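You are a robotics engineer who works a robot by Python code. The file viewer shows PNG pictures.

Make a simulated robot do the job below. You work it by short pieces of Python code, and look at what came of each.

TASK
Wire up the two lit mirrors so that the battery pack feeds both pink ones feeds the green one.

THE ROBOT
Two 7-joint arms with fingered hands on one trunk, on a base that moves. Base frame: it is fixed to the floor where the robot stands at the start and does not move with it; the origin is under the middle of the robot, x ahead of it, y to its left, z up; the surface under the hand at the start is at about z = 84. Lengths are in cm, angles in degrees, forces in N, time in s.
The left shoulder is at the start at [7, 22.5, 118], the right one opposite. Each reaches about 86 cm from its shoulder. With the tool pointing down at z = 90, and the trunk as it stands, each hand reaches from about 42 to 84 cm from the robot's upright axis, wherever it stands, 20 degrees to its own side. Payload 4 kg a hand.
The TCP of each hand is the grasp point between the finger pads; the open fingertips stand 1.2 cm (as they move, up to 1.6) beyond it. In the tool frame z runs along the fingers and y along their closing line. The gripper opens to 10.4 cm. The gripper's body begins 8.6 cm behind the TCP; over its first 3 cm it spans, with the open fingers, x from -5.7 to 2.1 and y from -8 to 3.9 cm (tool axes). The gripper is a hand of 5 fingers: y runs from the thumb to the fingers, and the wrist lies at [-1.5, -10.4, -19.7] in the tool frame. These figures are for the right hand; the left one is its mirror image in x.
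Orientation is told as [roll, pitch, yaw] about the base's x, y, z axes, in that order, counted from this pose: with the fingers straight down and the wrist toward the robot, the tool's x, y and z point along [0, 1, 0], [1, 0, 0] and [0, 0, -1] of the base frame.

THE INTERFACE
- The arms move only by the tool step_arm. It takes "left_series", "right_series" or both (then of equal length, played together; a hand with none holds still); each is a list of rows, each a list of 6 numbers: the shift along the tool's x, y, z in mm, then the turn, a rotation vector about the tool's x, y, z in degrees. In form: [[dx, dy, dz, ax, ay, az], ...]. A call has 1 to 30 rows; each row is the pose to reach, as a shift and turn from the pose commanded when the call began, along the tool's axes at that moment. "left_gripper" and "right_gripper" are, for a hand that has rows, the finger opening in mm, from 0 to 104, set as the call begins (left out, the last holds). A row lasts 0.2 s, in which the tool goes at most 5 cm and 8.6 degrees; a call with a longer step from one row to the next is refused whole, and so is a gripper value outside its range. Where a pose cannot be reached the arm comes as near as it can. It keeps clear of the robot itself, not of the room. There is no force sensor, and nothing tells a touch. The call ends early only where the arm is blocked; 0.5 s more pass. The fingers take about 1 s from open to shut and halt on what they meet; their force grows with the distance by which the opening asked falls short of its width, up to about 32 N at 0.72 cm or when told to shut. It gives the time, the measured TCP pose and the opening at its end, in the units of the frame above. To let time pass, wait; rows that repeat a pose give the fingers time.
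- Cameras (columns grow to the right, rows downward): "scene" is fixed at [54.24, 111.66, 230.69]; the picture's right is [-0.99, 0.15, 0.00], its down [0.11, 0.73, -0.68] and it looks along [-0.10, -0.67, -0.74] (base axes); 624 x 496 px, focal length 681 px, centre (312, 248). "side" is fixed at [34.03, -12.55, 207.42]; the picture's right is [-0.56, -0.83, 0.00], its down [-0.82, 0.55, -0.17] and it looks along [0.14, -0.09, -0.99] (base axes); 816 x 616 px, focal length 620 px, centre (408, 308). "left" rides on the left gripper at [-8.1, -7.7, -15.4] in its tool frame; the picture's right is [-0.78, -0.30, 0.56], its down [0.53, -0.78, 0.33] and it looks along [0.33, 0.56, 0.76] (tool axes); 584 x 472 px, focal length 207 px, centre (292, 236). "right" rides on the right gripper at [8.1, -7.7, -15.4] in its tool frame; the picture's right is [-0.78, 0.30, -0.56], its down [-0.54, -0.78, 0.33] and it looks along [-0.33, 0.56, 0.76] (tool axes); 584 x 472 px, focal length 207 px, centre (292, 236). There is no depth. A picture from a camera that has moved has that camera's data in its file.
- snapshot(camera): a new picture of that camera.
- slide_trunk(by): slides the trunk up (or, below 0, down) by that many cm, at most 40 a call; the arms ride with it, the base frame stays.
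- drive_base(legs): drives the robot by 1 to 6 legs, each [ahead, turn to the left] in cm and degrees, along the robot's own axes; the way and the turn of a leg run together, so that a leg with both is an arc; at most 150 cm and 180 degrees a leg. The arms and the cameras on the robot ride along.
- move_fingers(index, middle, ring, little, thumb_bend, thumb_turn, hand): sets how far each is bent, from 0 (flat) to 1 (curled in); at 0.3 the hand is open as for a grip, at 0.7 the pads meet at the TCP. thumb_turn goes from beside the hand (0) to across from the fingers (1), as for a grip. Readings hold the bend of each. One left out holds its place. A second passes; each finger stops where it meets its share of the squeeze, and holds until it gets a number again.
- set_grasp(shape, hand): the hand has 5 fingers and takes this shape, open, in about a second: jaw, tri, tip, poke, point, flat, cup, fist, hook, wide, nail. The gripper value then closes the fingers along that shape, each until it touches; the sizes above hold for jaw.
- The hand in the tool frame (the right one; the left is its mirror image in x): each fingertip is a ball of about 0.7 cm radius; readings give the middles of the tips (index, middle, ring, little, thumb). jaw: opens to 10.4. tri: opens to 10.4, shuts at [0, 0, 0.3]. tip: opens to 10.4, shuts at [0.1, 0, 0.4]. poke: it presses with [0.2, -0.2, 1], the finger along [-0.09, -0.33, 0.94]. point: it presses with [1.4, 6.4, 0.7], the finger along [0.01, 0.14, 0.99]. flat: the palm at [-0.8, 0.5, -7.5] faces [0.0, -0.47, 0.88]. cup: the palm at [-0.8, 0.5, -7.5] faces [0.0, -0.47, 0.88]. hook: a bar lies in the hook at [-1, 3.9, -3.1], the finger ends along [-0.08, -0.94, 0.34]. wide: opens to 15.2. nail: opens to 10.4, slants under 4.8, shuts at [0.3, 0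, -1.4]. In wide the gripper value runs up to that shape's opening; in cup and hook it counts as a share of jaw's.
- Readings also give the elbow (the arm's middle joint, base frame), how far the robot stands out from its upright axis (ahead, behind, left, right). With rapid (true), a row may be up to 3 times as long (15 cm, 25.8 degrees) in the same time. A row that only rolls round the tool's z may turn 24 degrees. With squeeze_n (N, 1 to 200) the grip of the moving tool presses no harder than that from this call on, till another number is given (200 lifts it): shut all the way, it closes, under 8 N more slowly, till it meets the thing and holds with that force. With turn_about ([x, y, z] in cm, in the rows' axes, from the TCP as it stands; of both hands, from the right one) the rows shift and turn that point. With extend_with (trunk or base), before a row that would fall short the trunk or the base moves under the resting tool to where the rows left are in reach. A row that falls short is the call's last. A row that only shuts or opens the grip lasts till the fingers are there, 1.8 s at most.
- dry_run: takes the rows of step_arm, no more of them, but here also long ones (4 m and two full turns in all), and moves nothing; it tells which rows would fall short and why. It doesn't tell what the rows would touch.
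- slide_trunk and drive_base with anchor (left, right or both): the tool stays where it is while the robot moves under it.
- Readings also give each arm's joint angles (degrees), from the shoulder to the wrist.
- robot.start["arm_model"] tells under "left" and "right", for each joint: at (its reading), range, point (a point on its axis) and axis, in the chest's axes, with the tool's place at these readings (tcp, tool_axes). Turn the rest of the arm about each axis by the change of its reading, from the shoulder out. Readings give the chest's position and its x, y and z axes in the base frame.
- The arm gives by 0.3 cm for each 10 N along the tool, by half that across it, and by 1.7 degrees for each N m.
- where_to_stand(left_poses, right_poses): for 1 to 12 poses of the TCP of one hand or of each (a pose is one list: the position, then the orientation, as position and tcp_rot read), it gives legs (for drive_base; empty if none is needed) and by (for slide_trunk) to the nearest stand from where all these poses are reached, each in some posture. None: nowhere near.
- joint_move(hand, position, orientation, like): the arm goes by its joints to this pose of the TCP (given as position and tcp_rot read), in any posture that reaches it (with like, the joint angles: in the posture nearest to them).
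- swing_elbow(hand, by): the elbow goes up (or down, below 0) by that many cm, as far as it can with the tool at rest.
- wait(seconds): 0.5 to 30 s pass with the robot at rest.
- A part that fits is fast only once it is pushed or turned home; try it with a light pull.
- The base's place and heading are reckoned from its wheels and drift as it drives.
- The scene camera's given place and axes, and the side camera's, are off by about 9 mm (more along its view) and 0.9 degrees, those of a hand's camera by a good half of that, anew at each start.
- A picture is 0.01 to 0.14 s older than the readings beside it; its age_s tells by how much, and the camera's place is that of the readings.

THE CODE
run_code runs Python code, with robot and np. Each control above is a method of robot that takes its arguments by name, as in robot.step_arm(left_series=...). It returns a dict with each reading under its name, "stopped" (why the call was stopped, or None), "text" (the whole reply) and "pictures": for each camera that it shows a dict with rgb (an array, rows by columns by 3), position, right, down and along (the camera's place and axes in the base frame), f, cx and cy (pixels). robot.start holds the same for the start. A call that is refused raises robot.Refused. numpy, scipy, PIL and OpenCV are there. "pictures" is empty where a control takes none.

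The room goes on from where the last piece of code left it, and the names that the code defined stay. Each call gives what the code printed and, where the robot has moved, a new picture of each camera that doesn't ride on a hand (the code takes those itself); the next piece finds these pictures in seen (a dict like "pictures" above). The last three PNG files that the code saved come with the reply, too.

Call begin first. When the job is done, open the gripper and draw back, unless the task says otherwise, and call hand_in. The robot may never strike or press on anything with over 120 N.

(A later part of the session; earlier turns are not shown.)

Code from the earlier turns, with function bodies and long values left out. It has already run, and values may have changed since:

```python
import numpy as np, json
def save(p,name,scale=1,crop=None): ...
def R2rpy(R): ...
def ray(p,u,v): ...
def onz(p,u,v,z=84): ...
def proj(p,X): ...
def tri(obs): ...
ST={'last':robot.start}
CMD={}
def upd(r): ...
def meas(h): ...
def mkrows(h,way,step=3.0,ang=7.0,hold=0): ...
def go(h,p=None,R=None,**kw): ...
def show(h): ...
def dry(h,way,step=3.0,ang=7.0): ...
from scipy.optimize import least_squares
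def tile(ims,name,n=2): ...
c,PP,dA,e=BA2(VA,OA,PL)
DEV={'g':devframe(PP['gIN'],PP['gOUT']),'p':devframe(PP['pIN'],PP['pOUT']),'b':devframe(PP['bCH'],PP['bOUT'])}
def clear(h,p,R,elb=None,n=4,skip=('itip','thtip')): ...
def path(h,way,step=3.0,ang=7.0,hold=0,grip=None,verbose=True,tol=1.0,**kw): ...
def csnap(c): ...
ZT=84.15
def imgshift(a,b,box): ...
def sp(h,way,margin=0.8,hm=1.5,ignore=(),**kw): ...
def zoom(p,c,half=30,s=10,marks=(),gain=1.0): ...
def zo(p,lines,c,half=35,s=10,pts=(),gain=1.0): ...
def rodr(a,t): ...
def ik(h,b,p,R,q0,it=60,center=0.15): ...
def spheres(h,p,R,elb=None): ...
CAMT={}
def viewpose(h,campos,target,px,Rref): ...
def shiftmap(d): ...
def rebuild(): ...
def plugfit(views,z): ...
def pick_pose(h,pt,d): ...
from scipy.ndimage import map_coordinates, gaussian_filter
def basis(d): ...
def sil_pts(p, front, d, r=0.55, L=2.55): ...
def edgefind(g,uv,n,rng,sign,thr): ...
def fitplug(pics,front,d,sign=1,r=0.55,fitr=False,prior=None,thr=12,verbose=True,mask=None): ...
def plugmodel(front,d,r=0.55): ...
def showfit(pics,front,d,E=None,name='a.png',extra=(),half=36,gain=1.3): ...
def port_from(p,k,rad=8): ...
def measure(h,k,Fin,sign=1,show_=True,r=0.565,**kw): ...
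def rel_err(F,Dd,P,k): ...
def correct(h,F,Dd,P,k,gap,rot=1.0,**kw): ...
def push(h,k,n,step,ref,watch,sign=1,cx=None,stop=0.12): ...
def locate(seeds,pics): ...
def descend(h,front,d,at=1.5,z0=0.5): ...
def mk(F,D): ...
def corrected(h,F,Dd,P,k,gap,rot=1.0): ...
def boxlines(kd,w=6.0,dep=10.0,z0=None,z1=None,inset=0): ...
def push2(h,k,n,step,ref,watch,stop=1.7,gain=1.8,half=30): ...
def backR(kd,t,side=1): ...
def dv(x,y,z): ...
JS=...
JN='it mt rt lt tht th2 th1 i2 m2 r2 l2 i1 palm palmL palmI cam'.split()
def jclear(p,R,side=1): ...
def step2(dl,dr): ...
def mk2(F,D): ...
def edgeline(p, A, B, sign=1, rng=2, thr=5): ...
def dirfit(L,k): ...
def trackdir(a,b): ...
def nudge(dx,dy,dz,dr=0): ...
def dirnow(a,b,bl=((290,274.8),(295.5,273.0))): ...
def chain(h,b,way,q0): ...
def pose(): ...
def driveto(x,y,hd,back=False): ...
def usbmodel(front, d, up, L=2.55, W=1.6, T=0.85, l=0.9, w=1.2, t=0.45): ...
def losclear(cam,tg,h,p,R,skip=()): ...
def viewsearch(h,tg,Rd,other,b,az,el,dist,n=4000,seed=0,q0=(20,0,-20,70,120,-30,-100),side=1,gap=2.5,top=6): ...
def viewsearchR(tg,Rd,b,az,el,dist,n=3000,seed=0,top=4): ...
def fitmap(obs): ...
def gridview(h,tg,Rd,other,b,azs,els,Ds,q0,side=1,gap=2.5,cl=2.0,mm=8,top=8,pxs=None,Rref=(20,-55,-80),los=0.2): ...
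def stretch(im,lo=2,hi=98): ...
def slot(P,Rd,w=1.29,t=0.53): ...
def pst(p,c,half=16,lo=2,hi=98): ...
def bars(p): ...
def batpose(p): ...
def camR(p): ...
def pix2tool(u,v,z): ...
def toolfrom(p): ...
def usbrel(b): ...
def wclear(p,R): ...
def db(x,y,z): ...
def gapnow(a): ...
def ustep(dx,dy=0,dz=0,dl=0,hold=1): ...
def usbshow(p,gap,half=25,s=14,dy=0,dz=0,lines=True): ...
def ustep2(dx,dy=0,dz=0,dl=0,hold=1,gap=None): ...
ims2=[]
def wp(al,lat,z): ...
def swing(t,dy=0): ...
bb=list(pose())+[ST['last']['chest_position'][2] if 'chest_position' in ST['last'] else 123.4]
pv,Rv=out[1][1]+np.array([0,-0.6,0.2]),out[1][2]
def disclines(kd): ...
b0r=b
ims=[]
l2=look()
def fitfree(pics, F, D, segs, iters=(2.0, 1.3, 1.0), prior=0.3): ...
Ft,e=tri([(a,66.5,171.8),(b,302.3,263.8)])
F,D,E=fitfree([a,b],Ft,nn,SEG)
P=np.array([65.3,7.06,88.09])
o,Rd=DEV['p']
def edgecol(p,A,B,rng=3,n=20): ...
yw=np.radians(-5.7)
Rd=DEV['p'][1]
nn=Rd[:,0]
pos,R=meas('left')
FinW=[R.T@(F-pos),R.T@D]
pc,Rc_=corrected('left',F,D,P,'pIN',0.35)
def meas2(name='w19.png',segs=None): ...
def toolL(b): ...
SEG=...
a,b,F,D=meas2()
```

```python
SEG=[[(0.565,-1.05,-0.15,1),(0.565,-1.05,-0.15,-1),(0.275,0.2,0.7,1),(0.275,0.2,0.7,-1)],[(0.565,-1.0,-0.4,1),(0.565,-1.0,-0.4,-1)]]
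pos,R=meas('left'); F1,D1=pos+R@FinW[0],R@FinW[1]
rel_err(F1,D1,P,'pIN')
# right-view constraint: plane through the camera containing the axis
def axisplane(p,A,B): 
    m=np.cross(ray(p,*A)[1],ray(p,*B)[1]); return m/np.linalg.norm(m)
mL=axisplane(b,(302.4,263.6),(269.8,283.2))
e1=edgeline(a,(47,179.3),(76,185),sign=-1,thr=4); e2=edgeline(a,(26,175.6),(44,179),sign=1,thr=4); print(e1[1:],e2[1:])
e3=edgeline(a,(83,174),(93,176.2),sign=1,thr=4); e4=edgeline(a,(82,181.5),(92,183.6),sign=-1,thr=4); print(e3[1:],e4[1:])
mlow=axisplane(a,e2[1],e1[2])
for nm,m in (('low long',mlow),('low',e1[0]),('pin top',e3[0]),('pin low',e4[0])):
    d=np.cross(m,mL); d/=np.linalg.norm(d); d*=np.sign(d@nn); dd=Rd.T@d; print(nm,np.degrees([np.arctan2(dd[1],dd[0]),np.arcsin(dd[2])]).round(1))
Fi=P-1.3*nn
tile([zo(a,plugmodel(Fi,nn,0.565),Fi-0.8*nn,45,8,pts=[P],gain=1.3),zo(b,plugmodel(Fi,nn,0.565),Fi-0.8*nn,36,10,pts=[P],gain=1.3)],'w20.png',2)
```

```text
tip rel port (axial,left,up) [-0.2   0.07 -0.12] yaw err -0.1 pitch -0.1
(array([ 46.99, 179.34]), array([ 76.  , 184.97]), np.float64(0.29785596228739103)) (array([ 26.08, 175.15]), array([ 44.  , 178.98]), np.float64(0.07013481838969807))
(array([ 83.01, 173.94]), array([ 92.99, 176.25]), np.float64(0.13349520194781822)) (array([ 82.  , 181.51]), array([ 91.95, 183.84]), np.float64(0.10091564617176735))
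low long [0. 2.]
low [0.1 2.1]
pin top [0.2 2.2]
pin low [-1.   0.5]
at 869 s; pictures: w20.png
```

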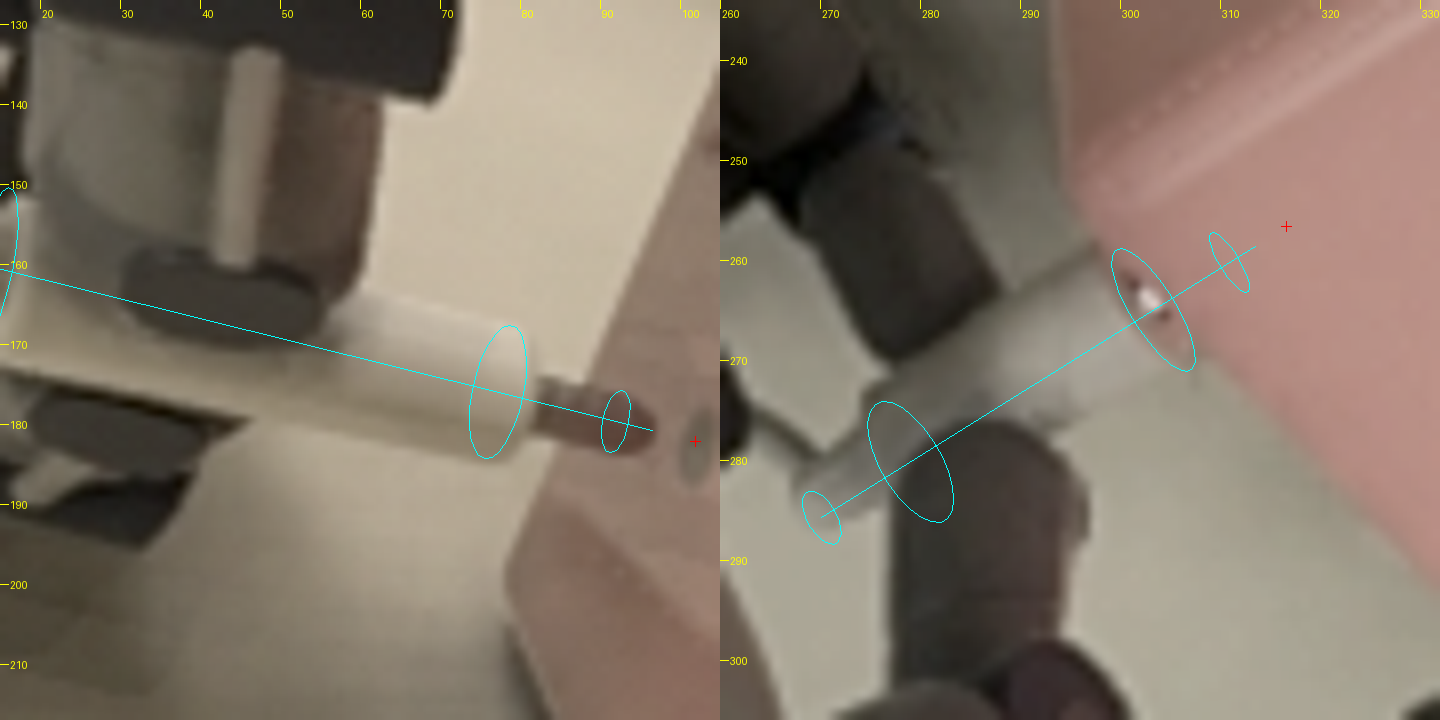

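```python
tipw=P-0.3*nn; Q=rodr(Rd[:,1],np.radians(1.3))
go('left',tipw+Q@(CMD['left'][0]-tipw)+Rd@np.array([0,-0.07,0.04]),Q@CMD['left'][1],hold=1,verbose=False)
ref=csnap('right'); BOX=(125,180,175,240)
def pstep(dx,dy=0,dz=0,dr=0):
    if dr: go('right',CMD['right'][0]-dr*nn,hold=0,verbose=False)
    go('left',CMD['left'][0]+Rd@np.array([dx,dy,dz]),hold=1,verbose=False); a=csnap('right'); b=csnap('left')
    print('cmd',(Rd.T@(CMD['left'][0]-P)).round(2),'Llag',Rd.T@(meas('left')[0]-CMD['left'][0]),ST['last']['left_opening'],b['tips'][0],b['tips'][4],'box',np.round(imgshift(ref,a,BOX),2))
    ims.append(zoom(a,(88,180),24,8,gain=1.3)); ims2.append(zoom(b,(288,270),24,8,gain=1.4)); return a,b
ims=[];ims2=[]
for i in range(4): a,b=pstep(0.2)
tile(ims+ims2,'w21.png',4)
```

```text
cmd [-3.06 -0.99 -0.75] Llag [-0.07  0.12  0.02] 0.61 [-0.43, 0.86, -1.41] [-0.41, -1.3, -1.39] box [-0.11 -0.17]
cmd [-2.86 -0.99 -0.75] Llag [-0.11  0.02  0.11] 0.61 [-0.34, 0.87, -1.41] [-0.25, -1.15, -1.48] box [0.07 0.16]
cmd [-2.66 -0.99 -0.75] Llag [-0.04 -0.05  0.09] 0.61 [-0.34, 0.87, -1.41] [-0.25, -1.15, -1.48] box [0.33 0.38]
cmd [-2.46 -0.99 -0.75] Llag [-0.21  0.04 -0.02] 0.58 [-0.34, 0.87, -1.41] [-0.25, -1.15, -1.48] box [0.58 0.63]
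at 872 s; pictures: scene, side, w21.png
```

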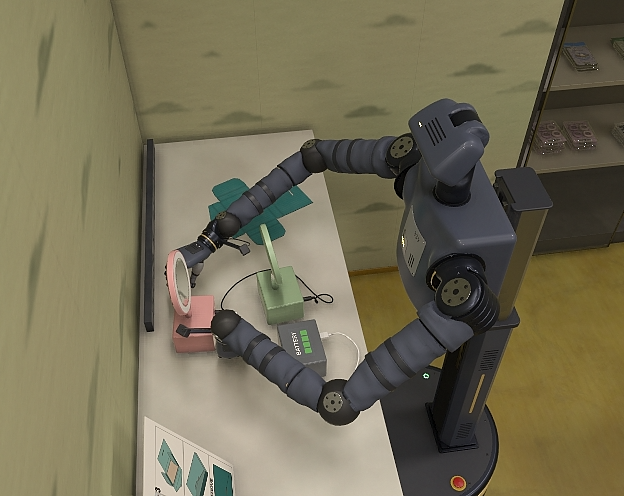

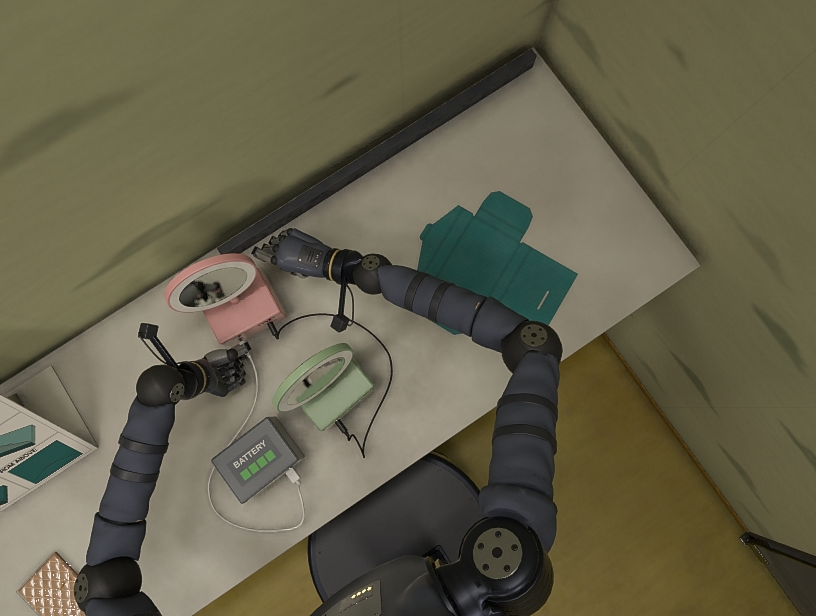

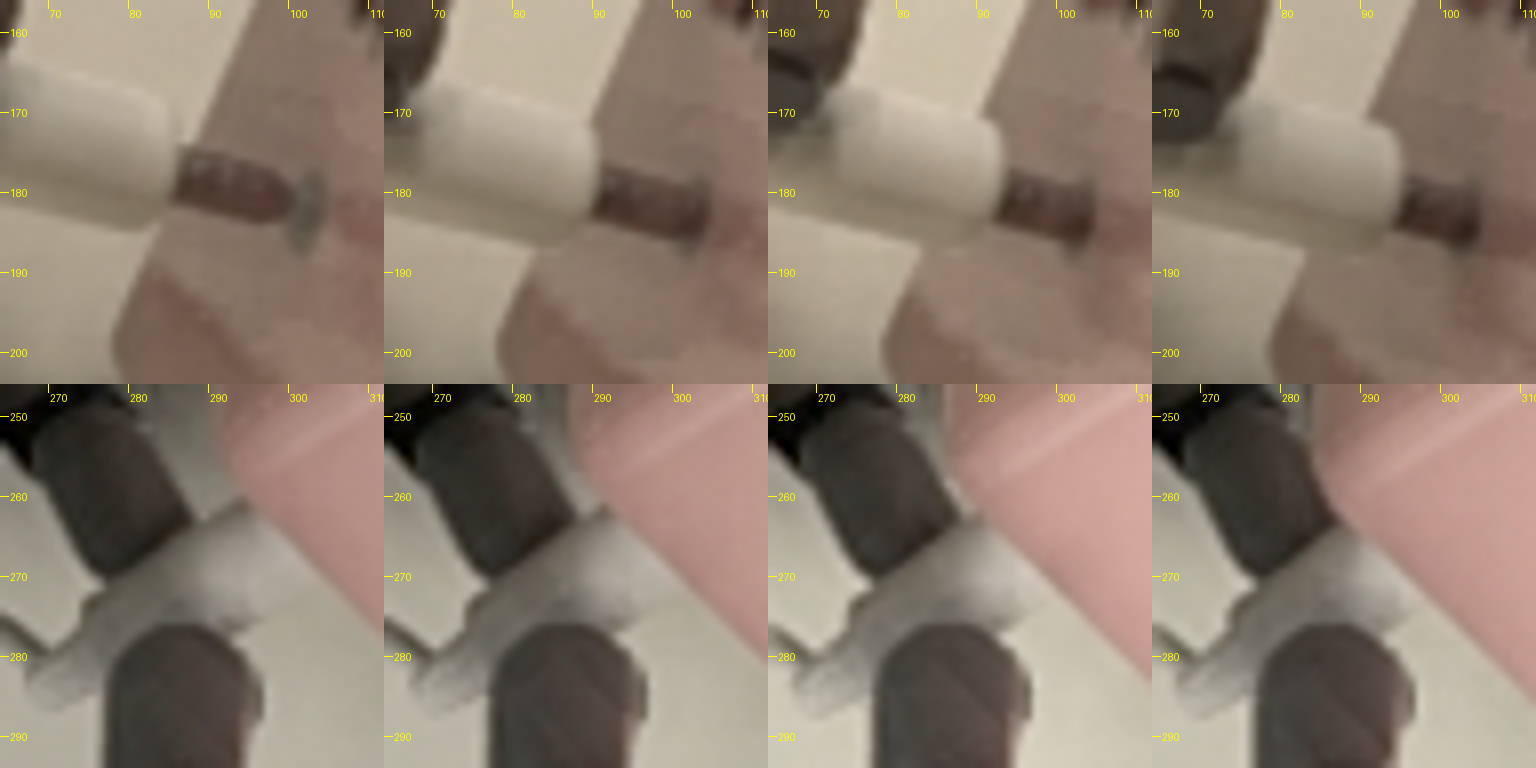

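```python
BOX=(135,185,175,235)
ims=[];ims2=[]
a,b=pstep(0.15,0,0.04)
a,b=pstep(0.15,0,0.04)
tile(ims+ims2,'w22.png',2)
```

```text
cmd [-2.31 -0.99 -0.71] Llag [-0.29  0.06 -0.12] 0.58 [-0.34, 0.87, -1.41] [-0.33, -1.13, -1.5] box [0.9  0.96]
cmd [-2.16 -0.99 -0.67] Llag [-0.25  0.03 -0.07] 0.58 [-0.34, 0.87, -1.41] [-0.33, -1.13, -1.5] box [1.   1.08]
at 873 s; pictures: scene, side, w22.png
```

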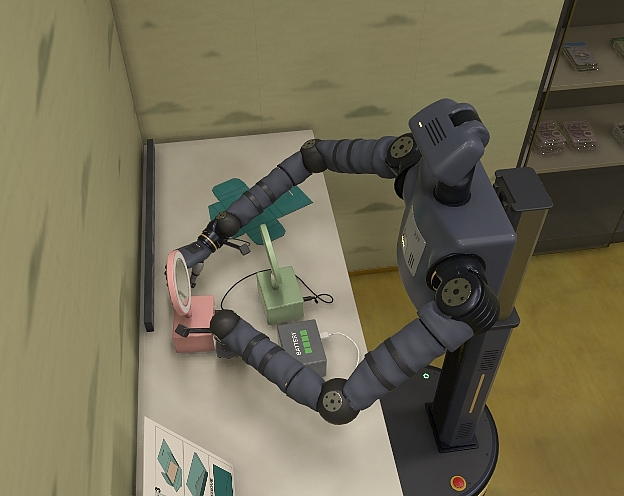

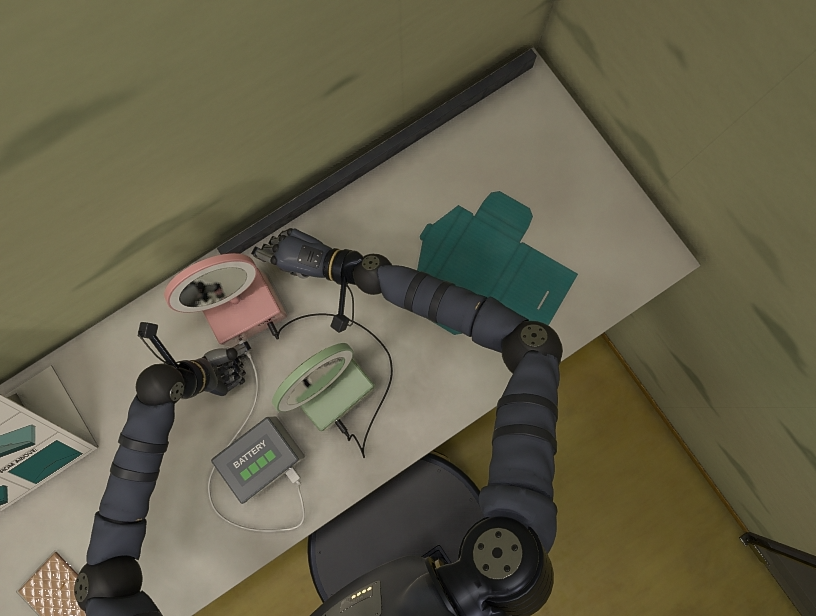

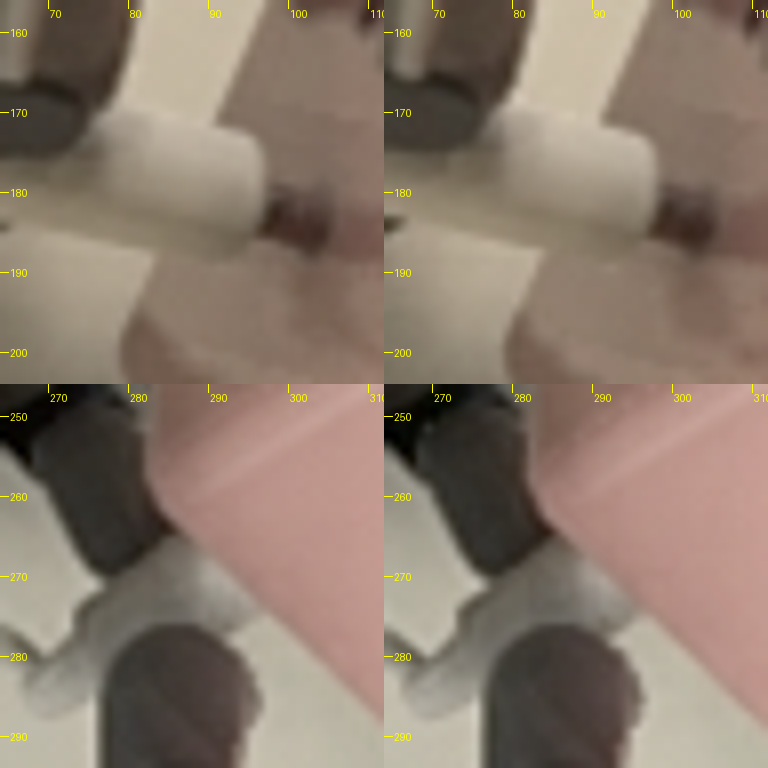

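```python
ims=[];ims2=[]
a,b=pstep(0.15,0,0.03)
a,b=pstep(0.15,0,0.02)
tile(ims+ims2,'w23.png',2)
```

```text
cmd [-2.01 -0.99 -0.64] Llag [-0.38 -0.05 -0.08] 0.58 [-0.34, 0.87, -1.41] [-0.33, -1.13, -1.5] box [1.32 1.4 ]
cmd [-1.86 -0.99 -0.62] Llag [-0.46  0.07 -0.11] 0.58 [-0.34, 0.87, -1.41] [-0.33, -1.13, -1.5] box [1.43 1.42]
at 874 s; pictures: scene, side, w23.png
```

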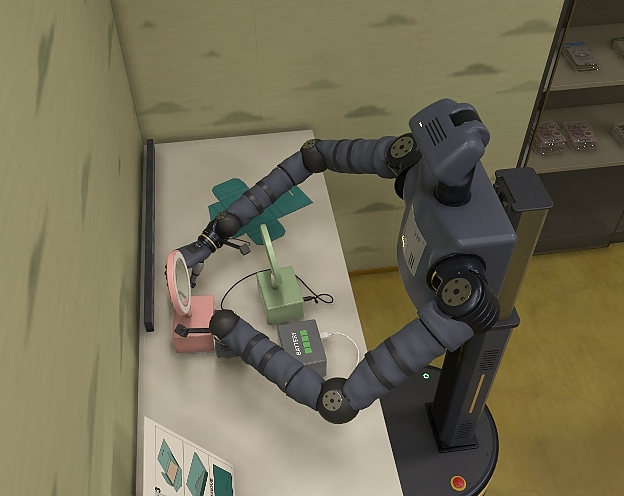

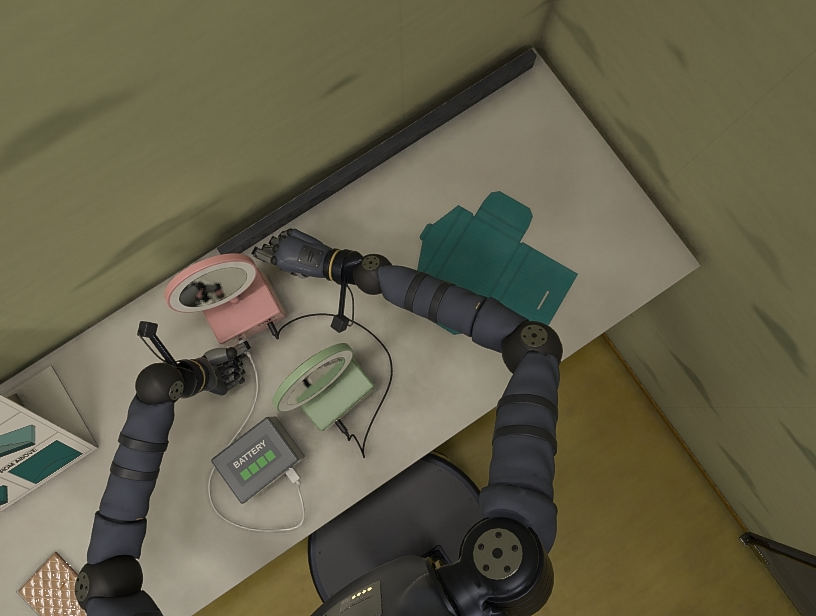

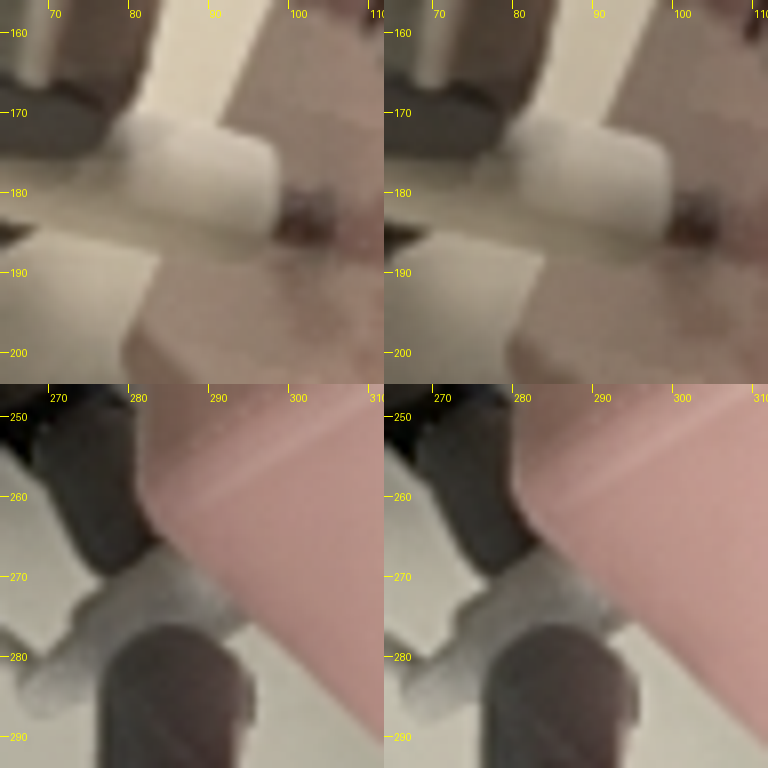

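```python
ims=[];ims2=[]
a,b=pstep(0.0,0.04,0.14)
a,b=pstep(0.03,-0.12,0.04)
a,b=pstep(0.03,0.2,0.0)
tile(ims+ims2,'w24.png',3)
```

```text
cmd [-1.86 -0.95 -0.48] Llag [-0.43  0.06 -0.22] 0.58 [-0.34, 0.87, -1.41] [-0.33, -1.13, -1.5] box [1.45 1.56]
cmd [-1.83 -1.07 -0.44] Llag [-0.54 -0.   -0.11] 0.57 [-0.34, 0.87, -1.41] [-0.33, -1.13, -1.5] box [1.36 1.45]
cmd [-1.8  -0.87 -0.44] Llag [-0.49  0.09 -0.03] 0.59 [-0.34, 0.87, -1.41] [-0.33, -1.13, -1.5] box [1.27 1.4 ]
at 876 s; pictures: scene, side, w24.png
```

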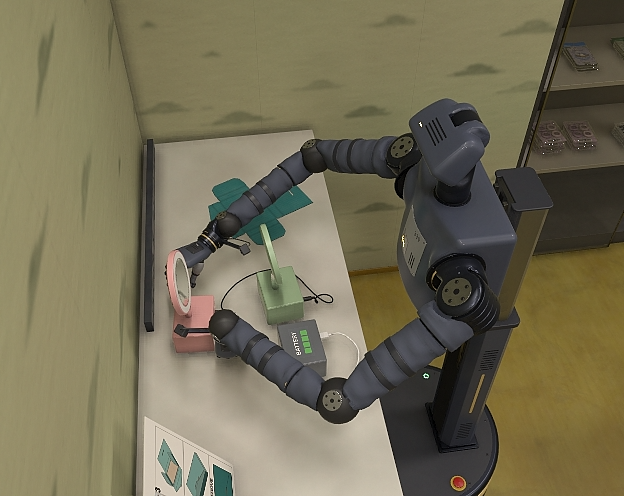

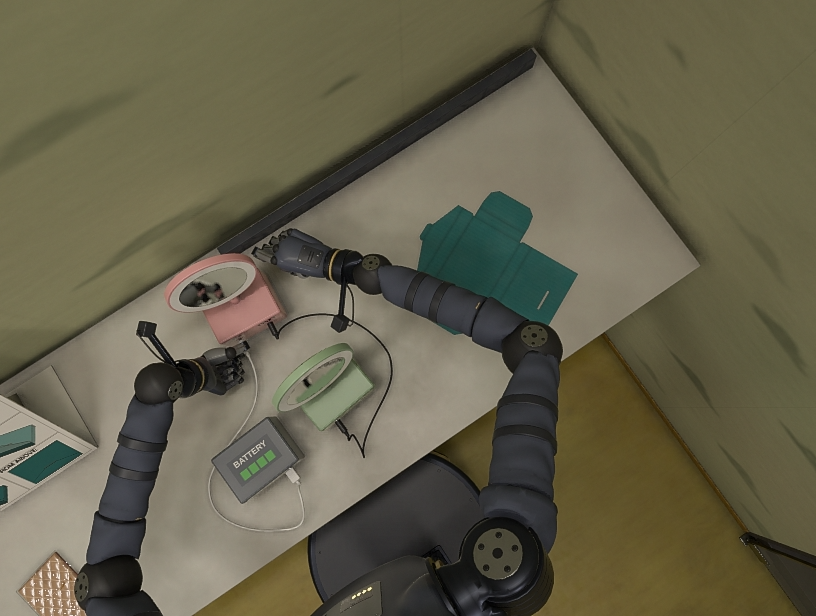

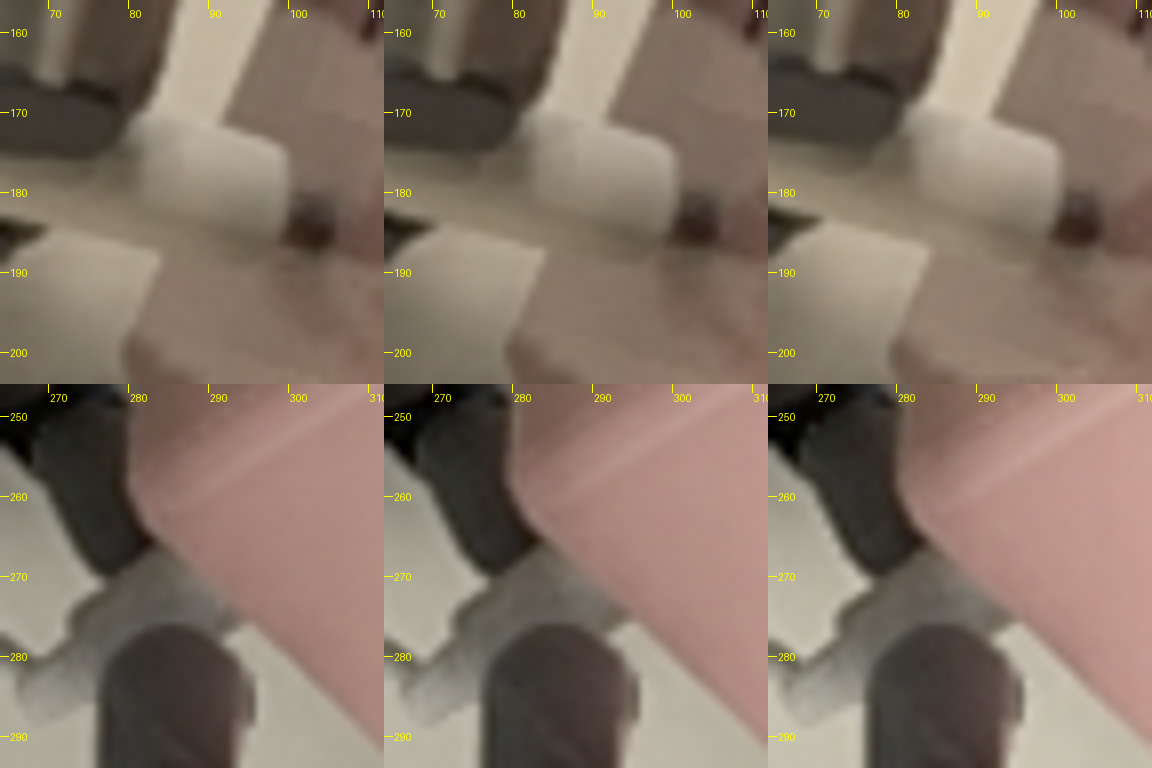

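```python
ims=[];ims2=[]
a,b=pstep(0.1,-0.05,0.03)
a,b=pstep(0.1,0.0,0.02)
tile(ims+ims2,'w25.png',2)
```

```text
cmd [-1.7  -0.92 -0.41] Llag [-0.41  0.07 -0.21] 0.59 [-0.34, 0.87, -1.41] [-0.33, -1.13, -1.5] box [1.48 0.81]
cmd [-1.6  -0.92 -0.39] Llag [-0.51  0.06 -0.23] 0.59 [-0.34, 0.87, -1.41] [-0.33, -1.13, -1.5] box [1.64 1.  ]
at 877 s; pictures: scene, side, w25.png
```

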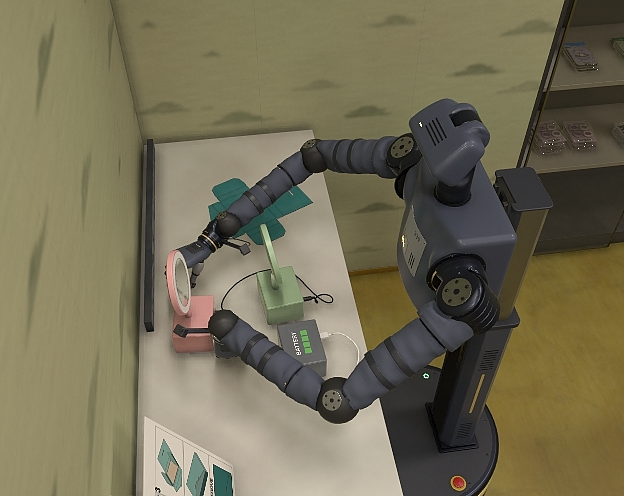

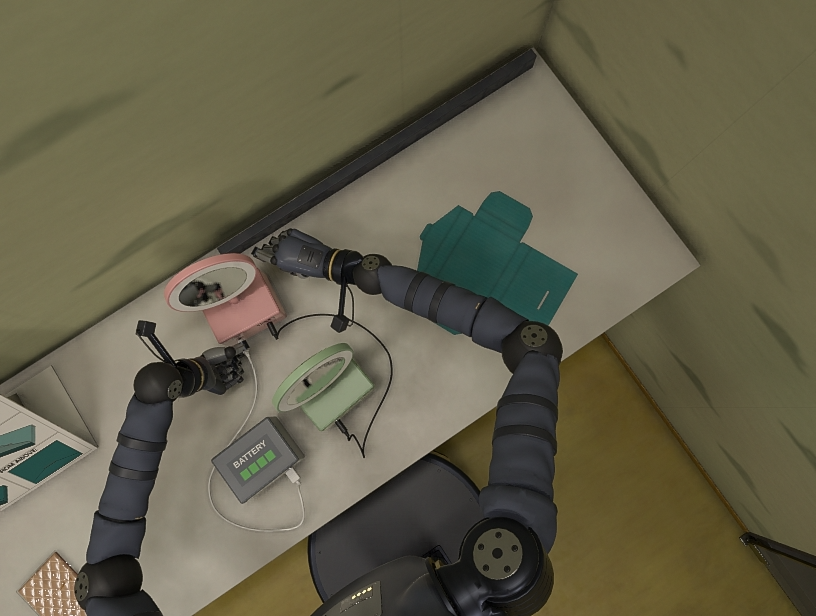

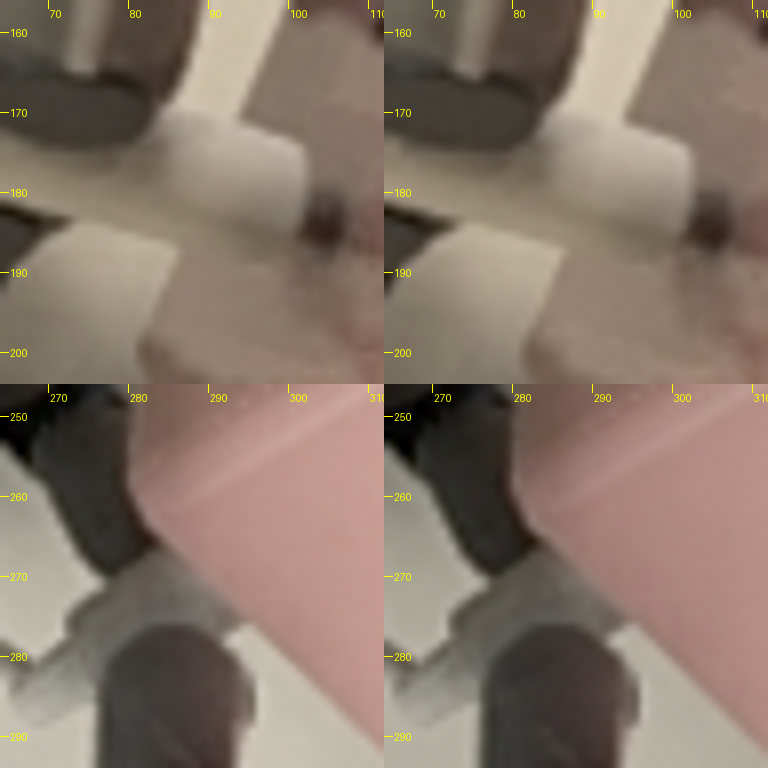

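```python
ims=[];ims2=[]
a,b=pstep(-0.2,0,-0.1)
a,b=pstep(-0.15,0,-0.08)
tile(ims+ims2,'w26.png',2)
for n_,s_ in zip(JN,JS): print(n_,s_)
o,Rd=DEV['p']; nn=Rd[:,0]
for tilt in (25,35):
  for yw in (0,8,16):
    R=rodr([0,0,1],np.radians(yw))@backR('p',tilt); best=None
    ti=JS[[i for i,n_ in enumerate(JN) if n_.startswith('m')][-1],:3] if False else None
    for y in np.arange(4,-6,-0.5):
        for z in (-0.5,0.5,1.5,2.5,3.5):
            for x in np.arange(4,10,0.25):
                p=o+Rd@[x,y,z]; c=jclear(p,R)
                if c[0][0]>=0.3: best=(x,y,z,c[:4]); break
            if best: break
        if best: break
    print(tilt,yw,best)
```

```text
cmd [-1.8  -0.92 -0.49] Llag [-0.32  0.04 -0.16] 0.59 [-0.34, 0.87, -1.41] [-0.33, -1.13, -1.5] box [1.43 0.79]
cmd [-1.95 -0.92 -0.57] Llag [-0.3   0.03 -0.13] 0.59 [-0.34, 0.87, -1.41] [-0.33, -1.13, -1.5] box [ 0.73 -0.03]
it [0.64 3.97 0.41 0.7 ]
mt [-1.06  4.    0.44  0.7 ]
rt [-2.89  3.9   0.07  0.7 ]
lt [-4.19  4.16 -1.37  0.7 ]
tht [ 4.29 -8.41 -2.21  0.8 ]
th2 [ 2.89 -6.45 -4.13  1.1 ]
th1 [ 1.2 -3.  -7.   2. ]
i2 [ 0.5  4.4 -3.5  1.1]
m2 [-1.1  4.4 -3.5  1. ]
r2 [-2.8  4.4 -3.5  1. ]
l2 [-4.3  4.4 -4.5  1. ]
i1 [ 0.5  2.5 -7.5  1.4]
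palm [-1.7 -1.  -9.5  3.6]
palmL [-4.  1. -8.  2.]
palmI [ 0.5  1.2 -8.   2. ]
cam [  8.5  -8.4 -16.3   2.5]
25 0 (np.float64(7.25), np.float64(0.0), 3.5, [(0.4, 'pbox', 'rt'), (0.5, 'pbox', 'palm'), (0.6, 'pbox', 'it'), (0.6, 'pbox', 'mt')])
25 8 (np.float64(7.25), np.float64(0.0), 3.5, [(0.5, 'pbox', 'it'), (0.5, 'pbox', 'mt'), (0.5, 'pbox', 'palm'), (0.6, 'pbox', 'palmL')])
25 16 (np.float64(7.25), np.float64(0.0), 3.5, [(0.3, 'pbox', 'it'), (0.3, 'pbox', 'palmL'), (0.4, 'pbox', 'mt'), (0.4, 'pbox', 'palm')])
35 0 (np.float64(7.25), np.float64(0.0), 2.5, [(0.4, 'pbox', 'palm'), (0.5, 'pbox', 'it'), (0.5, 'pbox', 'rt'), (0.6, 'pbox', 'mt')])
35 8 (np.float64(7.25), np.float64(0.0), 2.5, [(0.4, 'pbox', 'it'), (0.5, 'pbox', 'mt'), (0.5, 'pbox', 'palm'), (0.5, 'pbox', 'palmL')])
35 16 (np.float64(7.5), np.float64(0.0), 3.5, [(0.3, 'pdisc', 'th1'), (0.5, 'pbox', 'it'), (0.7, 'pbox', 'mt'), (0.7, 'pbox', 'palmL')])
at 878 s; pictures: scene, side, w26.png
```

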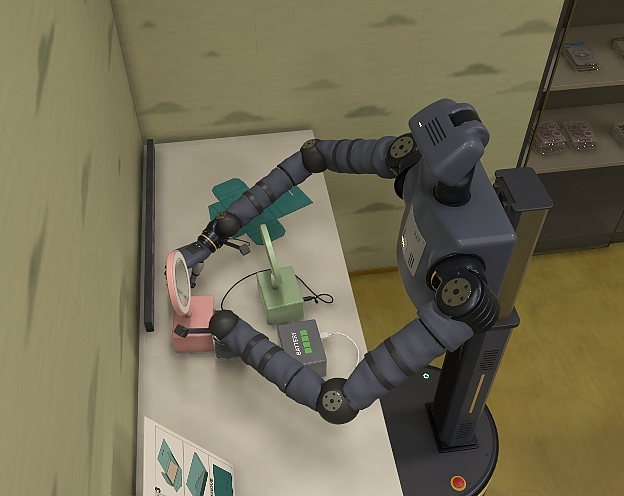

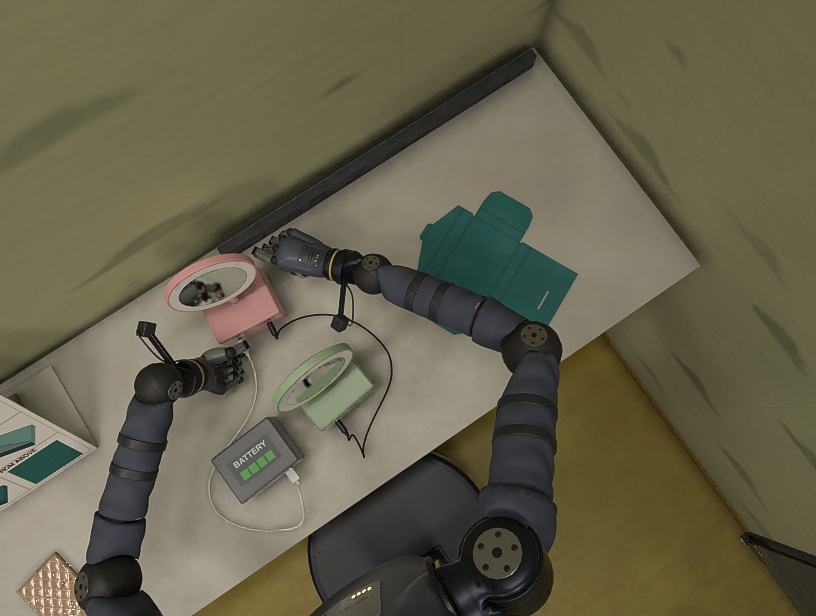

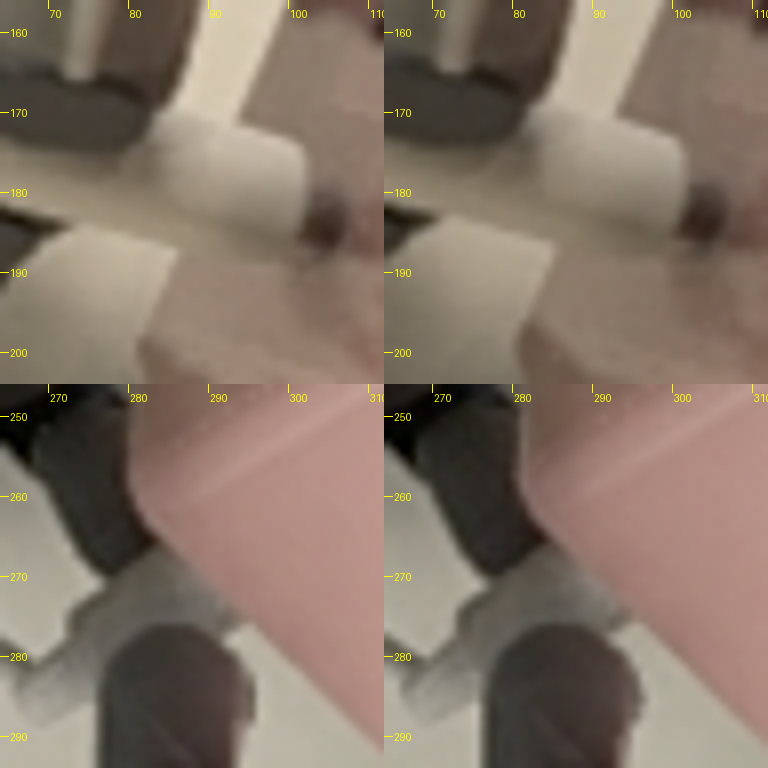

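```python
print('ledge',onz(b0r,262,273,ZT),onz(b0r,447,470,ZT))
XL,rL,nL=spheres('left',*meas('left'))
def jinfo(p,R):
    X=p+JS[:,:3]@R.T; cam=p+R@CAMT['right'][0]; tg=P-0.3*nn; v=tg-cam; L=np.linalg.norm(v); v/=L
    ex=[(X[4]+X[5])/2,(X[5]+X[6])/2]; XX=np.r_[X[:-1],ex]; rr=np.r_[JS[:-1,3],0.9,1.5]
    t=np.clip((XX-cam)@v,0,L); d=np.linalg.norm(XX-(cam+t[:,None]*v),axis=1)-rr
    Dm=np.linalg.norm(X[:,None]-XL[None],axis=2)-JS[:,3][:,None]-rL[None]; i,j=np.unravel_index(Dm.argmin(),Dm.shape)
    vc=CAMT['right'][1].T@R.T@v
    return 'los',d.min().round(1),(JN[:-1]+['tA','tB'])[d.argmin()],'left',Dm.min().round(1),JN[i],nL[j],'px',(292+207*vc[0]/vc[2]).round(),(236+207*vc[1]/vc[2]).round(),'cam',(Rd.T@(cam-o)).round(1)
for tilt,yw,y,z in ((35,8,-0.8,2.5),(35,8,-2,2.0),(35,0,-0.8,2.5),(35,-6,-0.8,2.5),(25,0,-1,2.6),(45,0,-0.5,2.2),(45,8,-0.5,2.2),(35,16,-1.5,2.5)):
    R=rodr([0,0,1],np.radians(yw))@backR('p',tilt); p=o+Rd@[7.0,y,z]
    print(tilt,yw,y,z,*jinfo(p,R),[c for c in jclear(p,R) if c[2] not in('it','mt','rt','lt') and c[1]!='wall'][:3],ik('right',bb,p,R,ST['last']['right_joint angles'])[1:3])
```

```text
ledge [80.77 -1.39 84.15] [ 80.62 -27.38  84.15]
35 8 -0.8 2.5 los -0.6 tA left 3.4 tht th2 px 231.0 346.0 cam [ 0.2 -9.3 17.5] [(0.8, 'pbox', 'm2'), (1.0, 'pbox', 'r2'), (1.1, 'pbox', 'i2')] (np.float64(5.974625931565905e-14), np.float64(28.136337418731244))
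35 8 -2 2.0 los 0.1 tA left 4.2 tht th2 px 218.0 339.0 cam [  0.2 -10.5  17. ] [(0.8, 'pbox', 'i2'), (0.8, 'pbox', 'm2'), (1.0, 'pbox', 'r2')] (np.float64(2.3519101772463205e-14), np.float64(28.70850963117624))
35 0 -0.8 2.5 los -0.7 tA left 2.5 tht th2 px 236.0 357.0 cam [-1.  -8.3 17.5] [(0.4, 'pbox', 'm2'), (0.4, 'pbox', 'r2'), (0.6, 'pbox', 'l2')] (np.float64(5.64279597512468e-10), np.float64(42.04873818868026))
35 -6 -0.8 2.5 los -0.2 tA left 1.9 tht th2 px 242.0 364.0 cam [-1.7 -7.4 17.5] [(-0.1, 'pbox', 'r2'), (0.0, 'pbox', 'm2'), (0.5, 'pbox', 'l2')] (np.float64(1.3174026613446986e-12), np.float64(61.18265807633506))
25 0 -1 2.6 los -0.3 tA left 3.4 tht th2 px 244.0 360.0 cam [ -1.  -11.   16.1] [(0.4, 'pbox', 'm2'), (0.4, 'pbox', 'r2'), (0.6, 'pbox', 'i2')] (np.float64(8.824978792310306e-13), np.float64(46.66246856195059))
45 0 -0.5 2.2 los -0.7 tA left 1.4 tht th2 px 230.0 354.0 cam [-1.  -5.3 18.3] [(0.4, 'pbox', 'r2'), (0.5, 'pbox', 'l2'), (0.5, 'pbox', 'm2')] (np.float64(2.3783162805981325e-11), np.float64(57.118667317258584))
45 8 -0.5 2.2 los -0.2 tA left 2.2 tht th2 px 223.0 343.0 cam [-0.2 -6.3 18.3] [(0.5, 'pdisc', 'th1'), (0.9, 'pbox', 'm2'), (1.0, 'pbox', 'r2')] (np.float64(1.1435103171963125e-12), np.float64(17.929397144745934))
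35 16 -1.5 2.5 los 0.3 tA left 5.0 tht th2 px 223.0 331.0 cam [  1.4 -10.9  17.5] [(1.2, 'pbox', 'm2'), (1.3, 'pbox', 'i2'), (1.5, 'pbox', 'palm')] (np.float64(3.603570289385283e-14), np.float64(29.000810765318164))
at 878 s; pictures: none, as the robot has not moved
```

```python
RB=rodr([0,0,1],np.radians(8))@backR('p',35)
pB=o+Rd@[7.9,-1.8,2.1]; pS=o+Rd@[6.0,-19,6]
print(R2rpy(RB)); dry('right',[(pv+[-1,-6,2],Rv),(pS,RB),(o+Rd@[7.9,-12,3],RB),(pB,RB)])
sp('right',[(pv+[-1,-6,2],Rv),(pS,RB)],hold=1)
upd(robot.set_grasp(shape='wide',hand='right'))
r=upd(robot.move_fingers(index=0.45,middle=0.45,ring=0.45,little=0.45,thumb_turn=0.85,hand='right')); print(r['right_fingertips'],r['right_bend'])
show('right'); show('left')
```

```text
[55.   0.   2.3]
every row is in reach
right fingertips at the last pose, as now bent (base frame): [[74.9, 0.4, 91.2], [72.4, -3.1, 92.3], [72.2, -4.6, 91.4], [72.1, -5.9, 90.9], [70.5, 0.1, 91.3]]
right p [ 69.01 -15.62  94.17] rpy [55.4, -0.1, 2.2] err [-0.06  0.01  0.08] 0.4 open 2.91 elb [32.59, -37.11, 119.41] q [84.2, 54.1, -116.1, 69.9, 4.3, 32.0, 143.1] t 880.6
[[0.71, 5.92, -0.14], [-1.17, 5.7, 0.08], [-2.94, 5.11, -0.24], [-4.5, 5.24, -1.61], [4.11, -8.39, -2.25]] [0.33, 0.32, 0.37, 0.35, 0.0, 0.8]
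right p [ 69.01 -15.6   94.19] rpy [55.1, -0.3, 2.3] err [-0.06  0.03  0.1 ] 0.3 open 13.3 elb [32.59, -37.11, 119.41] q [84.2, 54.1, -116.1, 69.9, 4.2, 32.0, 143.0] t 882.8
left p [62.92  6.25 87.36] rpy [-2.5, 61.8, 83.3] err [-0.35 -0.09 -0.16] 0.2 open 0.59 elb [40.43, 41.41, 105.14] q [55.7, 17.2, -63.3, 74.1, 71.7, -75.6, 132.8] t 882.8
at 883 s; pictures: scene, side
```

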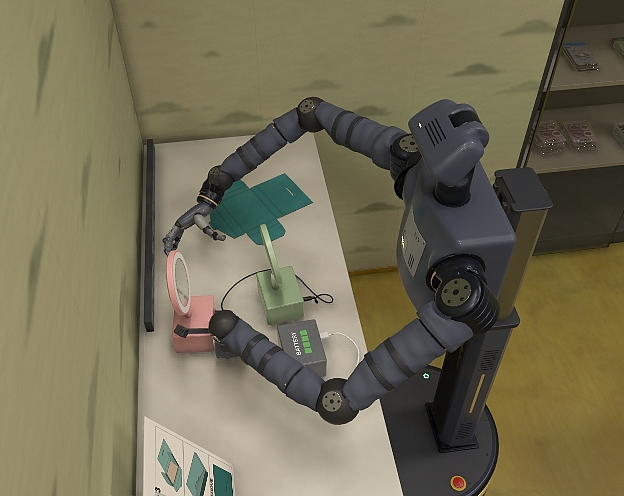

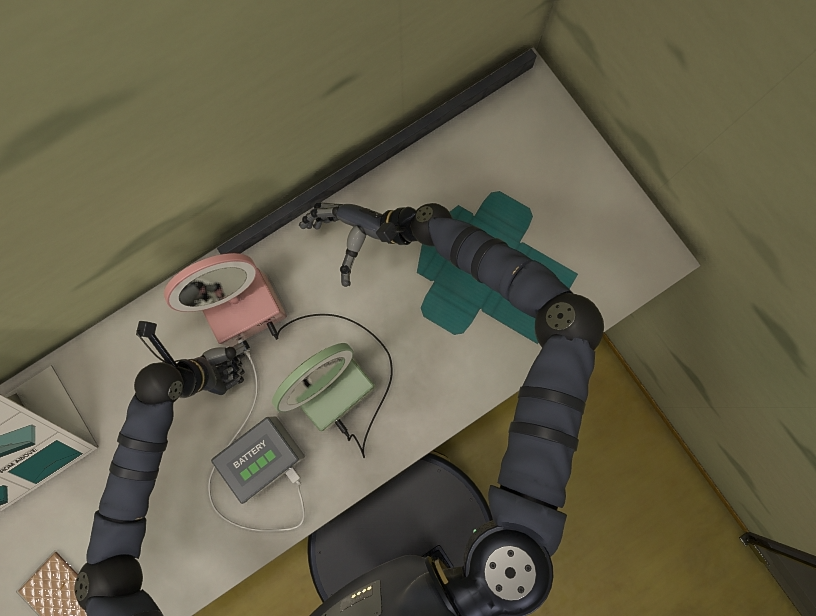

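```python
for i in range(3):
    r=upd(robot.move_fingers(index=0.45,middle=0.45,ring=0.45,little=0.45,thumb_turn=0.85,hand='right')); print(r['right_fingertips'],r['right_bend'])
    if min(r['right_bend'][:4])>0.43: break
way=[(o+Rd@[7.9,-12,2.8],RB),(o+Rd@[7.9,-7,2.3],RB)]
print(min(jclear(p,R)[0] for p,R in mkrows('right',way+[(pB,RB)],1.0,5)))
print([jclear(p,R)[:3] for p,R in way+[(pB,RB)]])
path('right',way,step=2,hold=1); a=csnap('right'); save(a,'ub.png')
```

```text
[[0.62, 3.98, 0.37], [-1.09, 4.02, 0.4], [-2.83, 4.05, 0.0], [-4.34, 4.07, -1.29], [4.17, -8.37, -2.26]] [0.45, 0.45, 0.45, 0.46, 0.0, 0.8]
(0.7, 'wall', 'l2')
[[(1.7, 'wall', 'l2'), (2.4, 'wall', 'lt'), (2.6, 'wall', 'mt')], [(1.0, 'pbox', 'it'), (1.2, 'wall', 'l2'), (1.3, 'pbox', 'mt')], [(0.7, 'wall', 'l2'), (0.8, 'wall', 'r2'), (1.0, 'pbox', 'it')]]
right p [72.01 -3.86 90.51] rpy [55.2, -0.2, 2.4] err [-0.14  0.01  0.12] 0.3 open 11.65 elb [37.6, -31.78, 116.3] q [78.2, 40.4, -111.9, 67.6, 7.4, 20.3, 141.4] t 886.4
at 886 s; pictures: scene, side, ub.png
```

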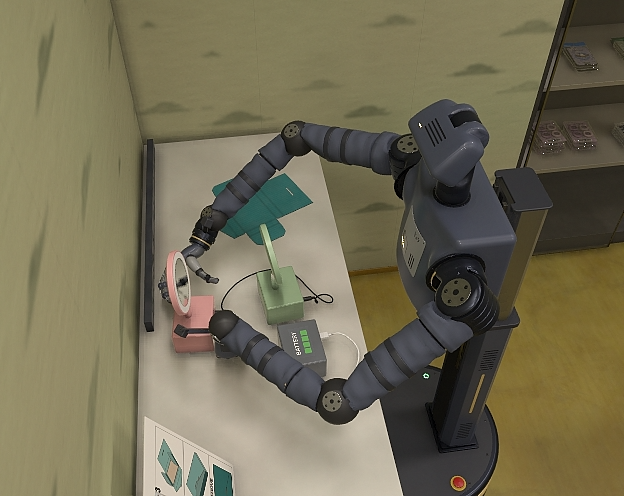

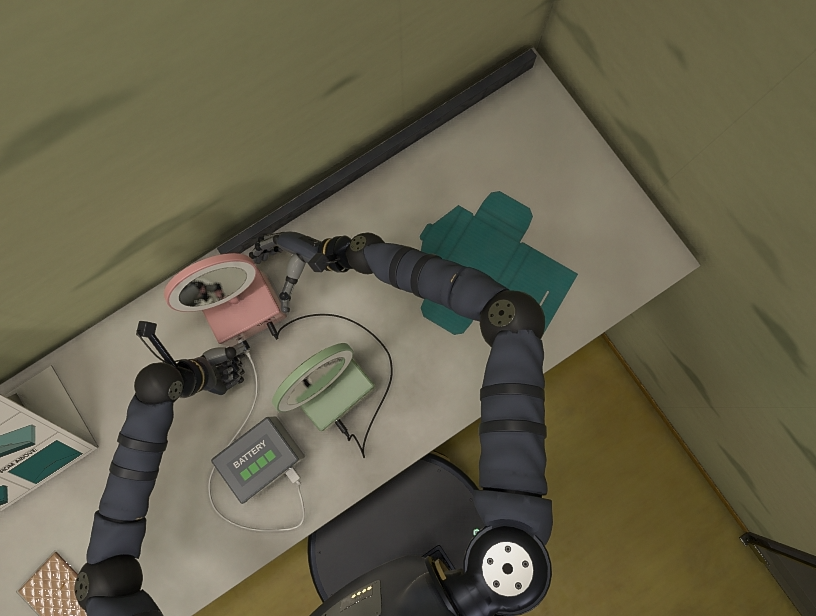

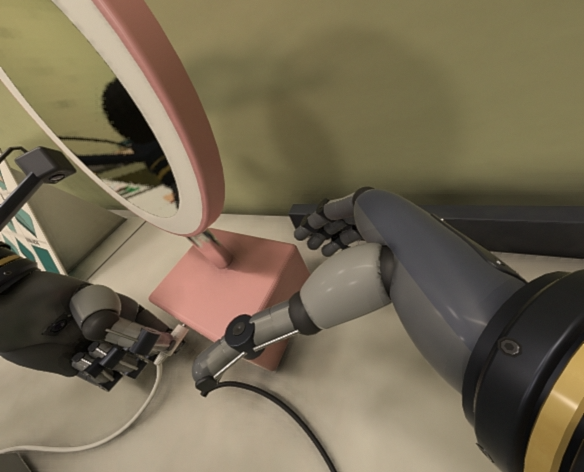

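```python
print([c for c in jclear(pB,RB) if c[1]!='wall'], clear('right',pB,RB,n=5,skip=('itip','thtip')))
go('right',pB,RB,step=1.0,hold=1)
go('right',o+Rd@[7.2,-1.8,2.1],RB,step=0.4,hold=1)
a=csnap('right'); save(a,'ub.png'); print(proj(a,P),a['tips'])
zoom(a,proj(a,P-0.8*nn),30,12,gain=1.3).save('w27.png')
```

```text
[(1.0, 'pbox', 'it'), (1.2, 'pbox', 'mt'), (1.3, 'pbox', 'rt'), (1.6, 'pbox', 'palm'), (1.7, 'pbox', 'i2')] [(-0.4, 'pbox', 'th2'), (2.9, 'wall', 'l'), (3.3, 'pstem', 'th2'), (3.4, 'pdisc', 'th1'), (4.6, 'table', 'l')]
right p [72.64  1.26 90.26] rpy [55.2, -0.2, 2.4] err [-0.02 -0.04  0.07] 0.3 open 11.65 elb [39.25, -29.18, 115.79] q [77.8, 35.2, -111.4, 68.1, 8.4, 14.8, 141.8] t 888.1
right p [71.98  1.28 90.33] rpy [55.0, -0.2, 2.3] err [ 0.01 -0.09  0.14] 0.2 open 11.65 elb [39.04, -29.86, 115.93] q [77.7, 36.3, -111.0, 70.2, 8.3, 13.6, 141.3] t 888.8
[223.2  336.79] [[0.62, 3.98, 0.37], [-1.09, 4.02, 0.4], [-2.83, 4.05, 0.0], [-4.2, 4.27, -1.21], [4.17, -8.37, -2.26]]
at 889 s; pictures: scene, side, ub.png, w27.png
```

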